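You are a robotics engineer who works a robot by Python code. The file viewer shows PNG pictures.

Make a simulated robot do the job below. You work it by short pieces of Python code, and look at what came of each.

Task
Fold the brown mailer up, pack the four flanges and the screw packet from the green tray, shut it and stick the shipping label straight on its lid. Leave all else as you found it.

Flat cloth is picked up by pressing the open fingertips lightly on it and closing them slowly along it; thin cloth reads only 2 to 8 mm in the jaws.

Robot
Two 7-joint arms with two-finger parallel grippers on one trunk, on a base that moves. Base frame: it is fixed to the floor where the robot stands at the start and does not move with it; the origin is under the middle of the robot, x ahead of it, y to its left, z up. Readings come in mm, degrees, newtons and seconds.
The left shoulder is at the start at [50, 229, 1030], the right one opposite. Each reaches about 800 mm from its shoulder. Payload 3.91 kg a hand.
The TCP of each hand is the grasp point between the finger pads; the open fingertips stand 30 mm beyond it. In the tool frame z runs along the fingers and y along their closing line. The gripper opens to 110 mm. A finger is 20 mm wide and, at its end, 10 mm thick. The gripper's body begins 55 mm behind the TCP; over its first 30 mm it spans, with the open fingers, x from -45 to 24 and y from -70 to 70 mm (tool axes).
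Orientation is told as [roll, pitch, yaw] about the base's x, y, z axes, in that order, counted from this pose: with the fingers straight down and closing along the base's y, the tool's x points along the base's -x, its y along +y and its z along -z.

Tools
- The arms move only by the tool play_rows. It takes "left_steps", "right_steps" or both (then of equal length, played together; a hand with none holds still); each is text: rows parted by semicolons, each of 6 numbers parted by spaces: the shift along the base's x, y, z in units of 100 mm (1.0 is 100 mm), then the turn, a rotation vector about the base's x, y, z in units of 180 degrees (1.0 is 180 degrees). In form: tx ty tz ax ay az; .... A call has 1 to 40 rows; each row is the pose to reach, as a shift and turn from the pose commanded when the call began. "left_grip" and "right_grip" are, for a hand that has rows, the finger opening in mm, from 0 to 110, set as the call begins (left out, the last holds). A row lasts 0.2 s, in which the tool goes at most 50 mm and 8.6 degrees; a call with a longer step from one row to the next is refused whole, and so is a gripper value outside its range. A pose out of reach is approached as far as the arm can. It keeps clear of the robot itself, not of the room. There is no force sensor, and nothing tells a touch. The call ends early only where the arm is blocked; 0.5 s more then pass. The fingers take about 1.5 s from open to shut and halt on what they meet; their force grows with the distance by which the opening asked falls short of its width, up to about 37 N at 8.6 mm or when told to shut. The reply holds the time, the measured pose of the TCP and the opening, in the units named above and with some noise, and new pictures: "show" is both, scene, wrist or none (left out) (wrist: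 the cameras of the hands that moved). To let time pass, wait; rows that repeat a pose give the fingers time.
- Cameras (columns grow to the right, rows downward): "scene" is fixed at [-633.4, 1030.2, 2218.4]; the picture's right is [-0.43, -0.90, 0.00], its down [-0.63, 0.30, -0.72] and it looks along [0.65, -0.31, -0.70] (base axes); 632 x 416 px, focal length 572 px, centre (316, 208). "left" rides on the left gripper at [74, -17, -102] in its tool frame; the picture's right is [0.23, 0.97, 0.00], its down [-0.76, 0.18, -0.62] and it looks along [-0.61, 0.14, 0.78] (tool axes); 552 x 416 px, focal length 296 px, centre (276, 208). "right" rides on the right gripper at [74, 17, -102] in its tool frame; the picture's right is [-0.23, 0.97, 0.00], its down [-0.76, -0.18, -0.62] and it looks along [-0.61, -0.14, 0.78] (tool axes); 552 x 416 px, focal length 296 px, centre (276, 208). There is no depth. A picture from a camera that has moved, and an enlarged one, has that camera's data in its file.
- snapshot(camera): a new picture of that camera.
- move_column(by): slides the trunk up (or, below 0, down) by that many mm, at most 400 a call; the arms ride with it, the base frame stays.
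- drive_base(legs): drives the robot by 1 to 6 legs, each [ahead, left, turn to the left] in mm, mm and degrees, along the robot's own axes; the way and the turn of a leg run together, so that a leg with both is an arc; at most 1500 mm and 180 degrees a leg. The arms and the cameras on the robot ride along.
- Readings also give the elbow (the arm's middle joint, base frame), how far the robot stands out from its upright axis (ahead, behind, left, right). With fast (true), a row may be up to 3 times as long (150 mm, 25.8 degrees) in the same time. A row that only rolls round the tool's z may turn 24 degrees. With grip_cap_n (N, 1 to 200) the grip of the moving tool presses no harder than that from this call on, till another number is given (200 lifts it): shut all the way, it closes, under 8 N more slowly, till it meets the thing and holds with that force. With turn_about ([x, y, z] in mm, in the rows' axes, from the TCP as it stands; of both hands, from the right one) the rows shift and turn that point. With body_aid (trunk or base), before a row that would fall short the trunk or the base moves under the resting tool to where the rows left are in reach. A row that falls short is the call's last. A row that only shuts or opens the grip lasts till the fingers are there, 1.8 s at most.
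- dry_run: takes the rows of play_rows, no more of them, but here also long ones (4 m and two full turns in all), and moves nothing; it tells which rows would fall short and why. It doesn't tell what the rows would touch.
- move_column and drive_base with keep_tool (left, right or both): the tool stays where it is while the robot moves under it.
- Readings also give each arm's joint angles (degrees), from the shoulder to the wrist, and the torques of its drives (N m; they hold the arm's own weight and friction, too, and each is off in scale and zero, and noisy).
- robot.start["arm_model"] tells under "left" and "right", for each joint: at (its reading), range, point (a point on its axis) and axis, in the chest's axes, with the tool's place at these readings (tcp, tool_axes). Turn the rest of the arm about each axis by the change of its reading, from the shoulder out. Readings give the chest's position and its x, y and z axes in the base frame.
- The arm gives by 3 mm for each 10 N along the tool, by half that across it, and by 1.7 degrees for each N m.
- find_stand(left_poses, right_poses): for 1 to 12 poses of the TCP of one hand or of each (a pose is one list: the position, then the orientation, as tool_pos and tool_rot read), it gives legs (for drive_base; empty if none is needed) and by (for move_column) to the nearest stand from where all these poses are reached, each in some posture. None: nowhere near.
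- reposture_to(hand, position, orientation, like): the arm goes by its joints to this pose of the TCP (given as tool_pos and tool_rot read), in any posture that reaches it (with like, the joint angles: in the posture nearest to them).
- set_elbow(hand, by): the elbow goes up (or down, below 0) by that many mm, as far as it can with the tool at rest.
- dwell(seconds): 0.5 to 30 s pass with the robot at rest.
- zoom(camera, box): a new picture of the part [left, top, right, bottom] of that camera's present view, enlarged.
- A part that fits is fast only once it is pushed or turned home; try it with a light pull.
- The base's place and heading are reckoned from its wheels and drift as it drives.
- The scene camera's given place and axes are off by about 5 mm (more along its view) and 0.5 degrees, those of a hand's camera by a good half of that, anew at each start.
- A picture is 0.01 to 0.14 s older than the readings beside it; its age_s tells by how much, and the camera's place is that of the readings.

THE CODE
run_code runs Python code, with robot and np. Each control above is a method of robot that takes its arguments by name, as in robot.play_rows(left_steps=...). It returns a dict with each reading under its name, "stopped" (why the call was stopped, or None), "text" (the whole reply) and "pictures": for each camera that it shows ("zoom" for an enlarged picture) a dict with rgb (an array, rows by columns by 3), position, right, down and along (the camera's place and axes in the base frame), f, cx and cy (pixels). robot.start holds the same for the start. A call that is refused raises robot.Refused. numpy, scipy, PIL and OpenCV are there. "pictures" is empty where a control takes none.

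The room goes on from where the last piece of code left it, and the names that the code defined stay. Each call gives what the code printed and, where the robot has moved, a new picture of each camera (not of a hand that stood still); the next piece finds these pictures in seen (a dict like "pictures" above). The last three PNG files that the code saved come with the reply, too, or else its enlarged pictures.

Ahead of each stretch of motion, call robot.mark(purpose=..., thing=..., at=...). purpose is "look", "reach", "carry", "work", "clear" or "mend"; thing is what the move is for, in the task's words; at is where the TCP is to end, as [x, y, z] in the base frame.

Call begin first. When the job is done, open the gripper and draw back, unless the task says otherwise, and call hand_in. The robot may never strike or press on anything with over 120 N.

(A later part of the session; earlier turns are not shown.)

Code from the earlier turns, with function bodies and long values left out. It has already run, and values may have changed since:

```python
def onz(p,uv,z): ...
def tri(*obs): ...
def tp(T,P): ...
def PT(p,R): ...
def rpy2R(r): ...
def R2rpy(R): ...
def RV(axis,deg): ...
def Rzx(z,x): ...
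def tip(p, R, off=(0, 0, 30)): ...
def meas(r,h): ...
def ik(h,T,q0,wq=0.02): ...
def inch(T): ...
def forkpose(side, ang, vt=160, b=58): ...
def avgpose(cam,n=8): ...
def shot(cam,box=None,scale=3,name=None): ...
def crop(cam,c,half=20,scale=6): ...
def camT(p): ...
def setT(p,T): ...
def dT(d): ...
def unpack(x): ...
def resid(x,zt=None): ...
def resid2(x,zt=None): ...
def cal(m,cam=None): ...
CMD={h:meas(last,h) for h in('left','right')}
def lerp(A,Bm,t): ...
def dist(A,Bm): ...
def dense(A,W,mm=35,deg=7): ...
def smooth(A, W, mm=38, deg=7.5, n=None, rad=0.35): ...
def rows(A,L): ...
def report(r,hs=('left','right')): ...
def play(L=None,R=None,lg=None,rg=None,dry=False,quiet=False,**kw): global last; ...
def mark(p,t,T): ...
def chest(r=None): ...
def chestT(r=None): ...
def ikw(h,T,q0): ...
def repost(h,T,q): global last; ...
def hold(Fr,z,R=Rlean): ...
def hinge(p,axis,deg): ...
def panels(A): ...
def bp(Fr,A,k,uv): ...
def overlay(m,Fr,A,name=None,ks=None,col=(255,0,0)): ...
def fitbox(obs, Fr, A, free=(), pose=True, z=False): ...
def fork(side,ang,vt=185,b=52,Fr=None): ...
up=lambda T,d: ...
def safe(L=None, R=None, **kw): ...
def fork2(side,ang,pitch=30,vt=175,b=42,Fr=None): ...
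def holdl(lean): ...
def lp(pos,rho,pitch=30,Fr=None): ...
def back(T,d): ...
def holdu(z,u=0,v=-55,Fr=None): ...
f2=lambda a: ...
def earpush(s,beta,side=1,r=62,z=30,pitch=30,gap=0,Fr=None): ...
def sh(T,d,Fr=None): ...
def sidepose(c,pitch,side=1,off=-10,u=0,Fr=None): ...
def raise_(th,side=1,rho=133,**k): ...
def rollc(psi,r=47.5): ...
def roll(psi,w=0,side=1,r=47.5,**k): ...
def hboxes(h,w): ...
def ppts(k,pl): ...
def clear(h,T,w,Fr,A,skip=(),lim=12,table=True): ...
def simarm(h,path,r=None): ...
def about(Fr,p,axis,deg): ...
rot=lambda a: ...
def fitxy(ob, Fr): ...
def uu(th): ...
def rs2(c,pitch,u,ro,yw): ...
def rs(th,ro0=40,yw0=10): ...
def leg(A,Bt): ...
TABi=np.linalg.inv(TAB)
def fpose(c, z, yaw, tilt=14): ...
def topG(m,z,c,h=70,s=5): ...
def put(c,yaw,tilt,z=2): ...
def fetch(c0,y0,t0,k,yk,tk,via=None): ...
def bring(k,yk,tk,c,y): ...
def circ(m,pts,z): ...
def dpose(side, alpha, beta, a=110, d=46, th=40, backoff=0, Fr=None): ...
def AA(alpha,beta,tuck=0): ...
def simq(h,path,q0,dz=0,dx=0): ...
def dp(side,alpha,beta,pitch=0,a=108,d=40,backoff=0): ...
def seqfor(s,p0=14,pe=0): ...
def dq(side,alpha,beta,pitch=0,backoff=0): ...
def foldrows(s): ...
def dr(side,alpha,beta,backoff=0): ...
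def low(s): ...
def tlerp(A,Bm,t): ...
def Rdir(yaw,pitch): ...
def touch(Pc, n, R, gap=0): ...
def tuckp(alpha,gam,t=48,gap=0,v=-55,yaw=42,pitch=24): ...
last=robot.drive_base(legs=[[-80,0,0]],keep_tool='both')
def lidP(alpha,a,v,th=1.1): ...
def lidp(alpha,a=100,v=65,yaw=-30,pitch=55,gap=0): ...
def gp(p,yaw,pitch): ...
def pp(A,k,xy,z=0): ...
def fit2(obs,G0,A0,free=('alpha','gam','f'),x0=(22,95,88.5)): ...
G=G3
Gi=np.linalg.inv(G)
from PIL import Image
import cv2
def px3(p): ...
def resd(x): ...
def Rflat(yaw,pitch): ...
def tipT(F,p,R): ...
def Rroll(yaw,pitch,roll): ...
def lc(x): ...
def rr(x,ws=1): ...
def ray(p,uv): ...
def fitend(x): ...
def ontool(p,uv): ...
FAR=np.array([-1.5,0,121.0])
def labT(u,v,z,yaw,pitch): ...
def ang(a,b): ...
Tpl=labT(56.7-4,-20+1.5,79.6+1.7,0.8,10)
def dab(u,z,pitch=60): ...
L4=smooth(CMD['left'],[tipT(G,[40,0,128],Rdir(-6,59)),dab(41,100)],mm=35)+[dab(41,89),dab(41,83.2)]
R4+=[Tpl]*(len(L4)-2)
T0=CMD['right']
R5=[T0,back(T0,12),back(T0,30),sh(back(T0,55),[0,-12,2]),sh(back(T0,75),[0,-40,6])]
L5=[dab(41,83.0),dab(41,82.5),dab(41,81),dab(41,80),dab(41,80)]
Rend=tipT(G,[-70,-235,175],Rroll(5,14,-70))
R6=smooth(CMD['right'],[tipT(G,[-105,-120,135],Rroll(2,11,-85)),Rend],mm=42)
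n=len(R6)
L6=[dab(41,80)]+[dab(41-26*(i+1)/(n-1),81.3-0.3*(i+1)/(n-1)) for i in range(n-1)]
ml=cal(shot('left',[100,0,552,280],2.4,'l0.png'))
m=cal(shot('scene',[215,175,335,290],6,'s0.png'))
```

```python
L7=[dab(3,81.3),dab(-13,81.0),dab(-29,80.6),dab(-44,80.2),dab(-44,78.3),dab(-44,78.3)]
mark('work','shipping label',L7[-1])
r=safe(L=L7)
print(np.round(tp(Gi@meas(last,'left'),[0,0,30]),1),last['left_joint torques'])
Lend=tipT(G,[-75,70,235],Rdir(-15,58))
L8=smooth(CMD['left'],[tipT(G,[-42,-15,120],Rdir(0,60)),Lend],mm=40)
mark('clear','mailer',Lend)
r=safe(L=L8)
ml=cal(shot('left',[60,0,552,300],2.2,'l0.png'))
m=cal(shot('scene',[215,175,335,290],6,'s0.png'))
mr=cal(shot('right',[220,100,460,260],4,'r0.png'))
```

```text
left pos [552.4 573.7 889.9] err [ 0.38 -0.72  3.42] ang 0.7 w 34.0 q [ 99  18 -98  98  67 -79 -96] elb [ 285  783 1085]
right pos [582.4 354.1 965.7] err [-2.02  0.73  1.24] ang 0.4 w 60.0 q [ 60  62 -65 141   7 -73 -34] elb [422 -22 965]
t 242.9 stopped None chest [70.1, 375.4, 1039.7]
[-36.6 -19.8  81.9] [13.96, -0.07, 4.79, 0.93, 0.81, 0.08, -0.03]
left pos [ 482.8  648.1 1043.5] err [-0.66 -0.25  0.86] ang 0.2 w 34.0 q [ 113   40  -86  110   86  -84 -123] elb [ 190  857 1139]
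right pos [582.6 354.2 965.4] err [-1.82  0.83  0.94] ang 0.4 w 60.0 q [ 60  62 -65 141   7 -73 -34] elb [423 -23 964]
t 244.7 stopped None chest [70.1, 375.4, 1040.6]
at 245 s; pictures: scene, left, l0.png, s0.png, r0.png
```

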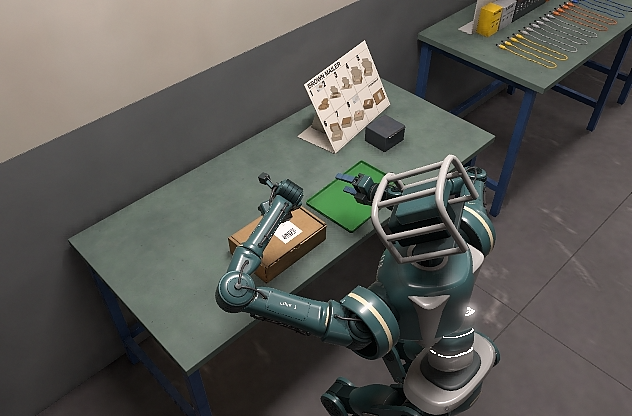

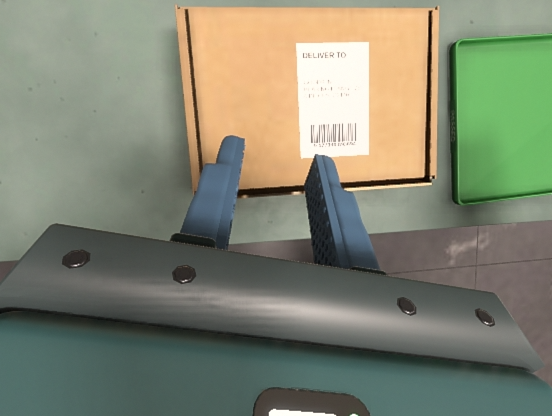

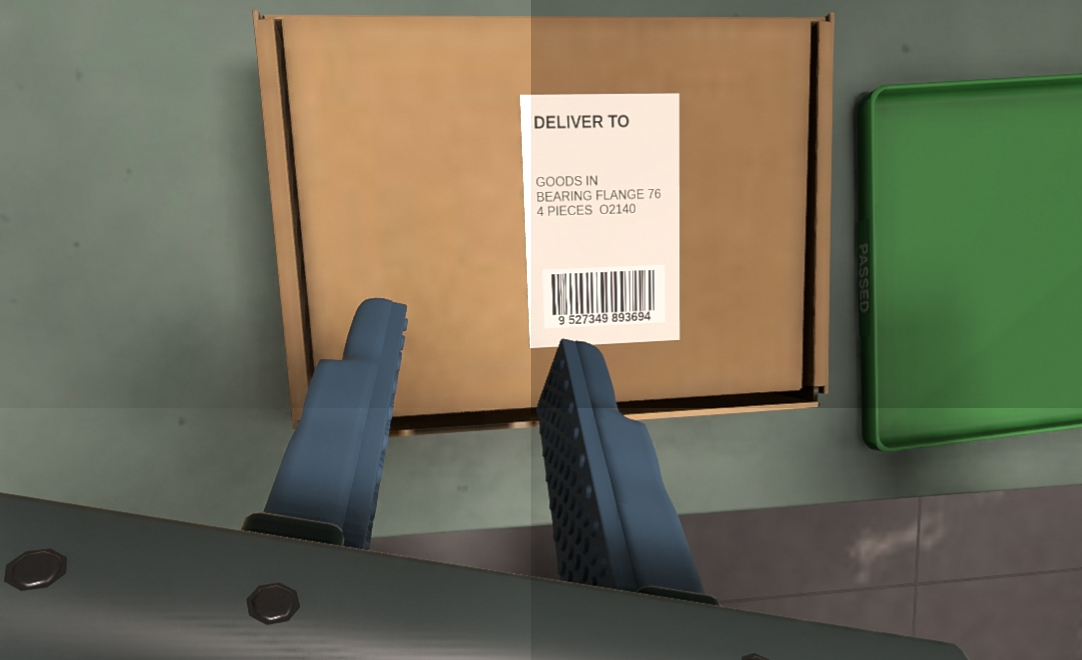

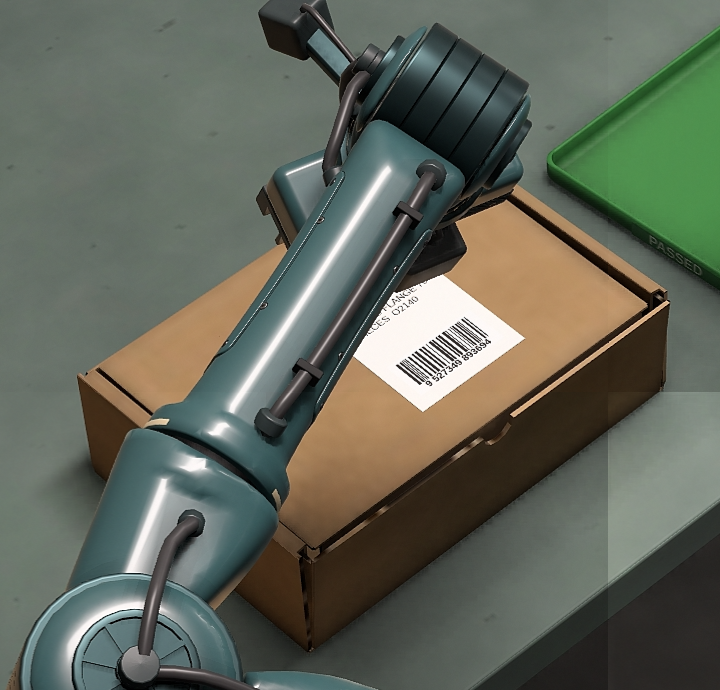

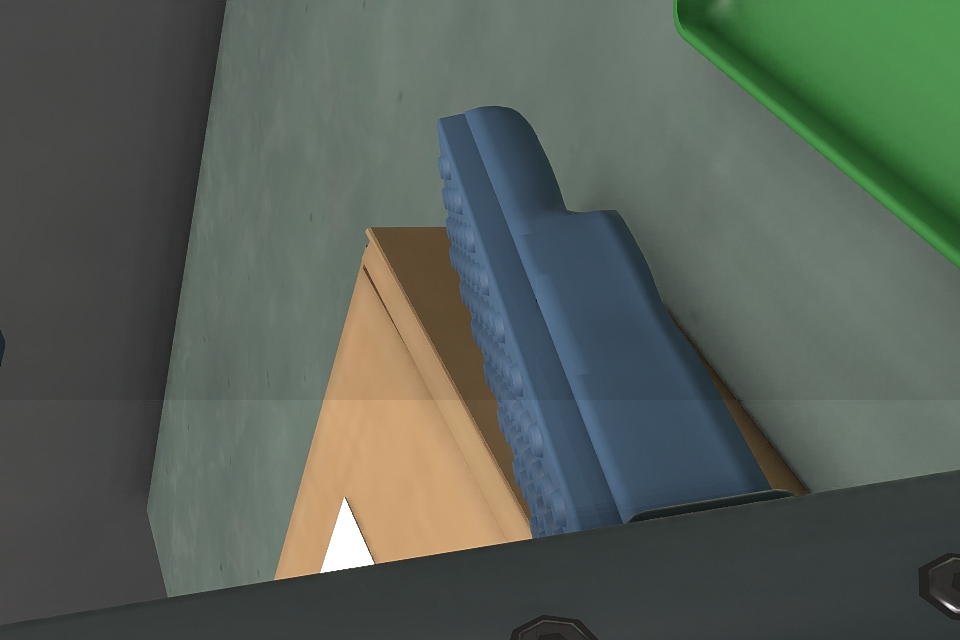

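```python
zl=G[2,3]+79.0
P=lambda uv,z=zl: tp(Gi,onz(ml,uv,z))
Lq=np.array([P(uv) for uv in((520,95),(679,93),(679,339),(530,348))])
Ed={'left':(P((283,19)),P((313,360))),'right':(P((811,20)),P((802,389))),'front':(P((802,389)),P((392,416))),'back':(P((283,15)),P((811,16)))}
for k,v in Ed.items(): print(k,np.round(v,1).tolist(),round(ang(*v),2))
print('label',[round(float(ang(Lq[i],Lq[(i+1)%4])),2) for i in range(4)],np.round(Lq,1).tolist())
obs=[(m,'lid',(342.3,-122.5),(646,302)),(m,'lid',(342.3,122.5),(310,549)),(m,'lid',(168,122.5),(99,369)),(m,'f',(-89.5,131),(312,650)),(m,'f',(-89.5,-131),(665,391)),(m,'f',(-167,131),(314,561)),(m,'f',(-167,-131),(668,302)),
     (ml,'lid',(342.3,-122.5),(802,389)),(ml,'lid',(168,122.5),(283,19)),(ml,'lid',(168,-122.5),(811,20)),(ml,'f',(-167,-131),(819,404))]
G4,A4,d4=fit2(obs,G,None,free=('alpha','f'),x0=(0,90,87))
print('box in table frame',np.round((TABi@G4)[:3,3],1))
s_now=robot.snapshot(camera='scene')['pictures']['scene']['rgb']; s_0=robot.start['pictures']['scene']['rgb']
Image.fromarray(cv2.resize(np.vstack([s_0[20:260,200:520],s_now[20:260,200:520]]),None,fx=2.5,fy=2.5,interpolation=cv2.INTER_CUBIC)).save('cmp.png')
```

```text
left [[76.5, 125.7, 79.0], [-69.3, 126.9, 79.0]] -0.47
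right [[75.7, -119.2, 79.0], [-98.9, -115.7, 79.0]] -1.15
front [[-98.9, -115.7, 79.0], [-97.7, 92.8, 79.0]] -0.32
back [[78.1, 125.5, 79.0], [77.4, -119.2, 79.0]] -0.15
label [-0.14, -1.2, -0.03, -0.67] [[44.2, 23.3, 79.0], [44.0, -52.8, 79.0], [-69.9, -50.4, 79.0], [-69.9, 24.6, 79.0]]
shift [-13.58   2.9   -0.19] {'alpha': np.float64(-1.3), 'gam': 90, 'f': np.float64(85.7)}
[[-2.2, 0.7], [0.3, -0.5], [-2.4, -0.6], [0.6, 0.7], [-4.1, -0.8], [-1.5, 1.4], [-1.0, -0.9], [0.2, -0.3], [0.9, 0.9], [0.5, 0.9], [1.6, 2.1]]
box in table frame [ 167.  -491.7    2.3]
at 245 s; pictures: cmp.png
```

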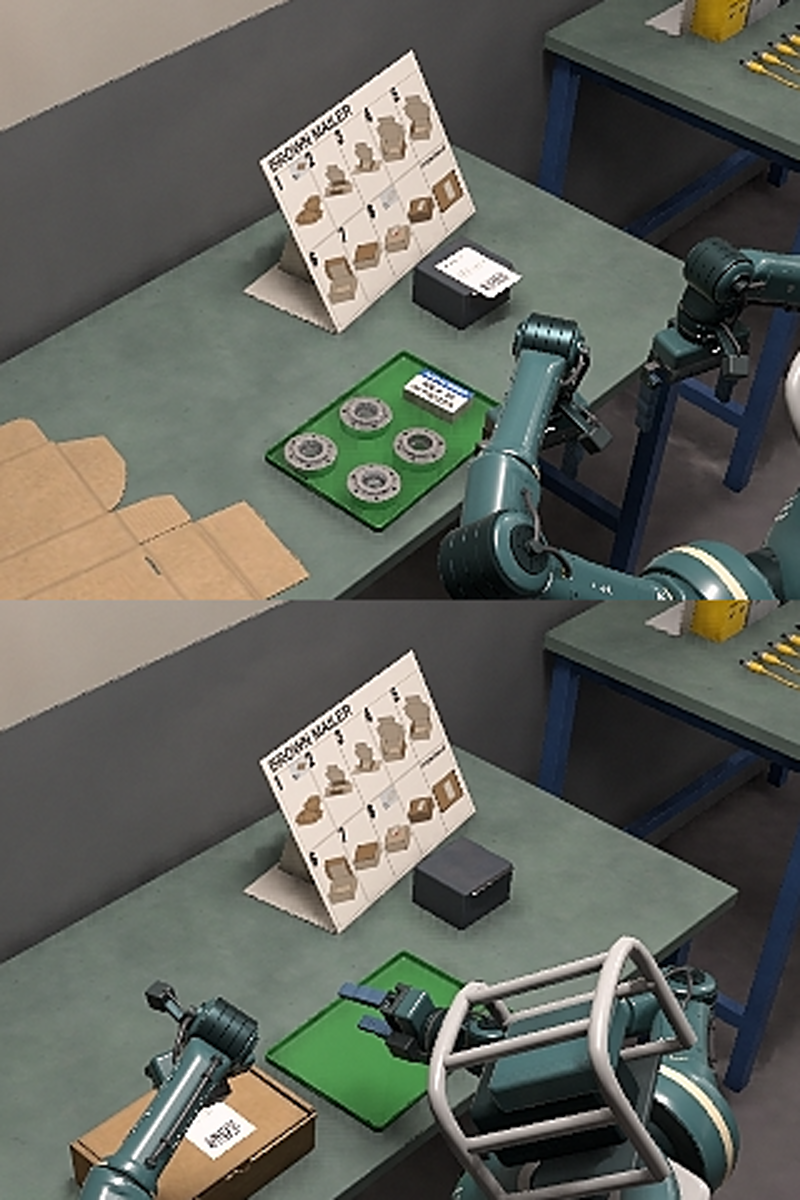

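```python
Lfin=tipT(G,[-120,235,255],Rdir(-12,52))
mark('clear','mailer',Lfin)
r=safe(L=smooth(CMD['left'],[Lfin],mm=42),lg=70)
m=cal(shot('scene',[205,175,345,295],6,'s0.png'))
ml=cal(shot('left',[200,0,552,280],2.8,'l0.png'))
```

```text
left pos [ 383.2  787.2 1057.9] err [ 2.07  1.24 -2.94] ang 0.1 w 70.1 q [ 114   72  -82  123   89  -83 -140] elb [  31  915 1091]
right pos [582.6 354.2 965.4] err [-1.82  0.83  0.94] ang 0.4 w 60.0 q [ 60  62 -65 141   7 -73 -34] elb [422 -21 966]
t 246.4 stopped None chest [70.8, 374.3, 1037.9]
at 246 s; pictures: scene, left, s0.png, l0.png
```

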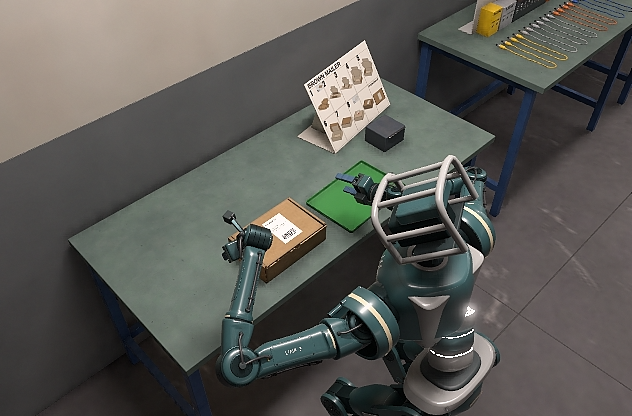

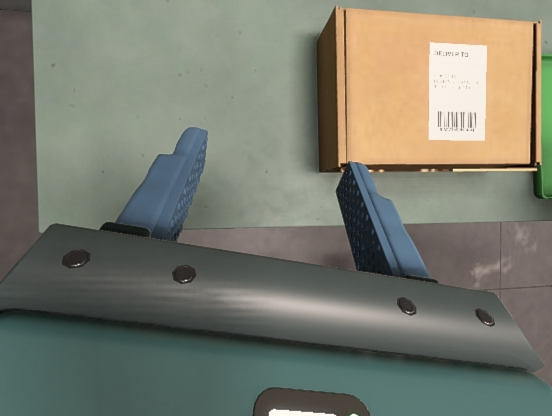

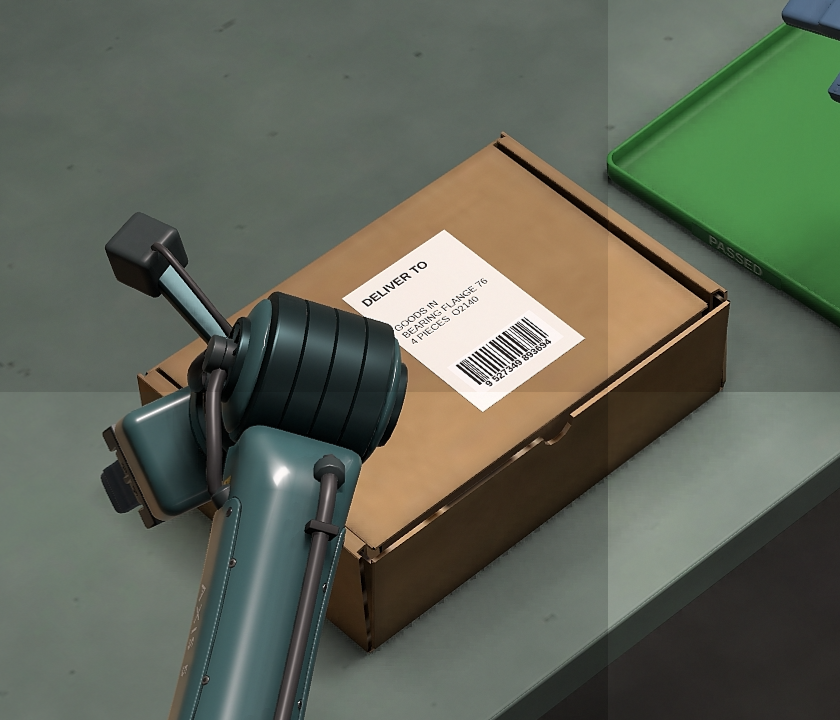

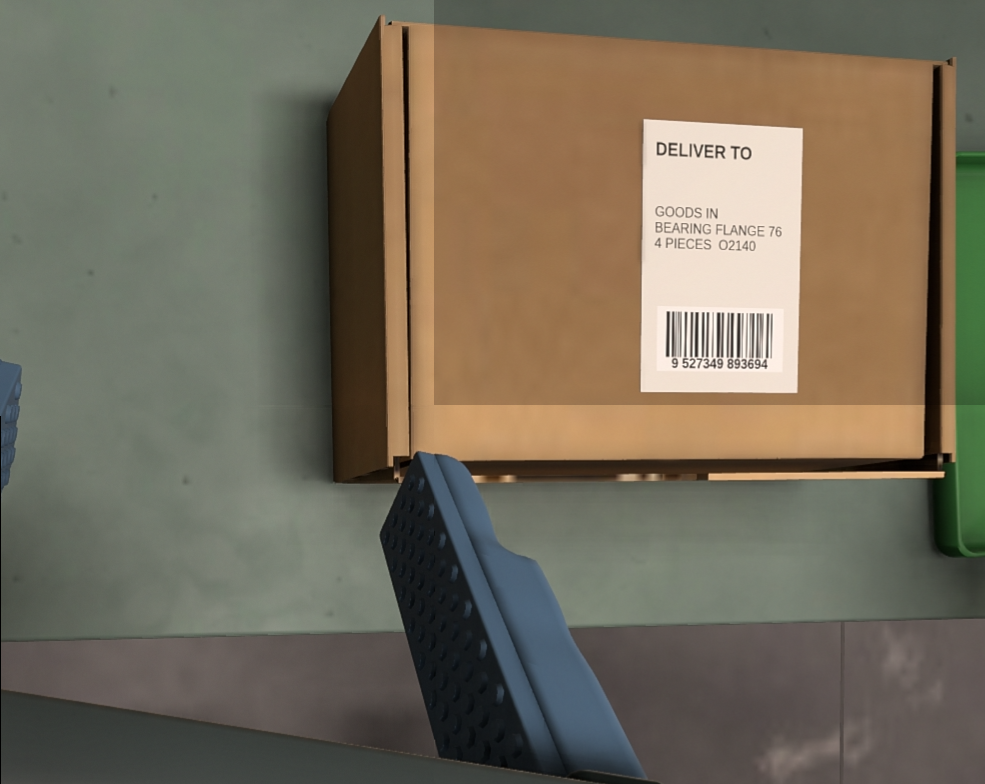

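Request:
hand_in()

```text
Handed in.
```

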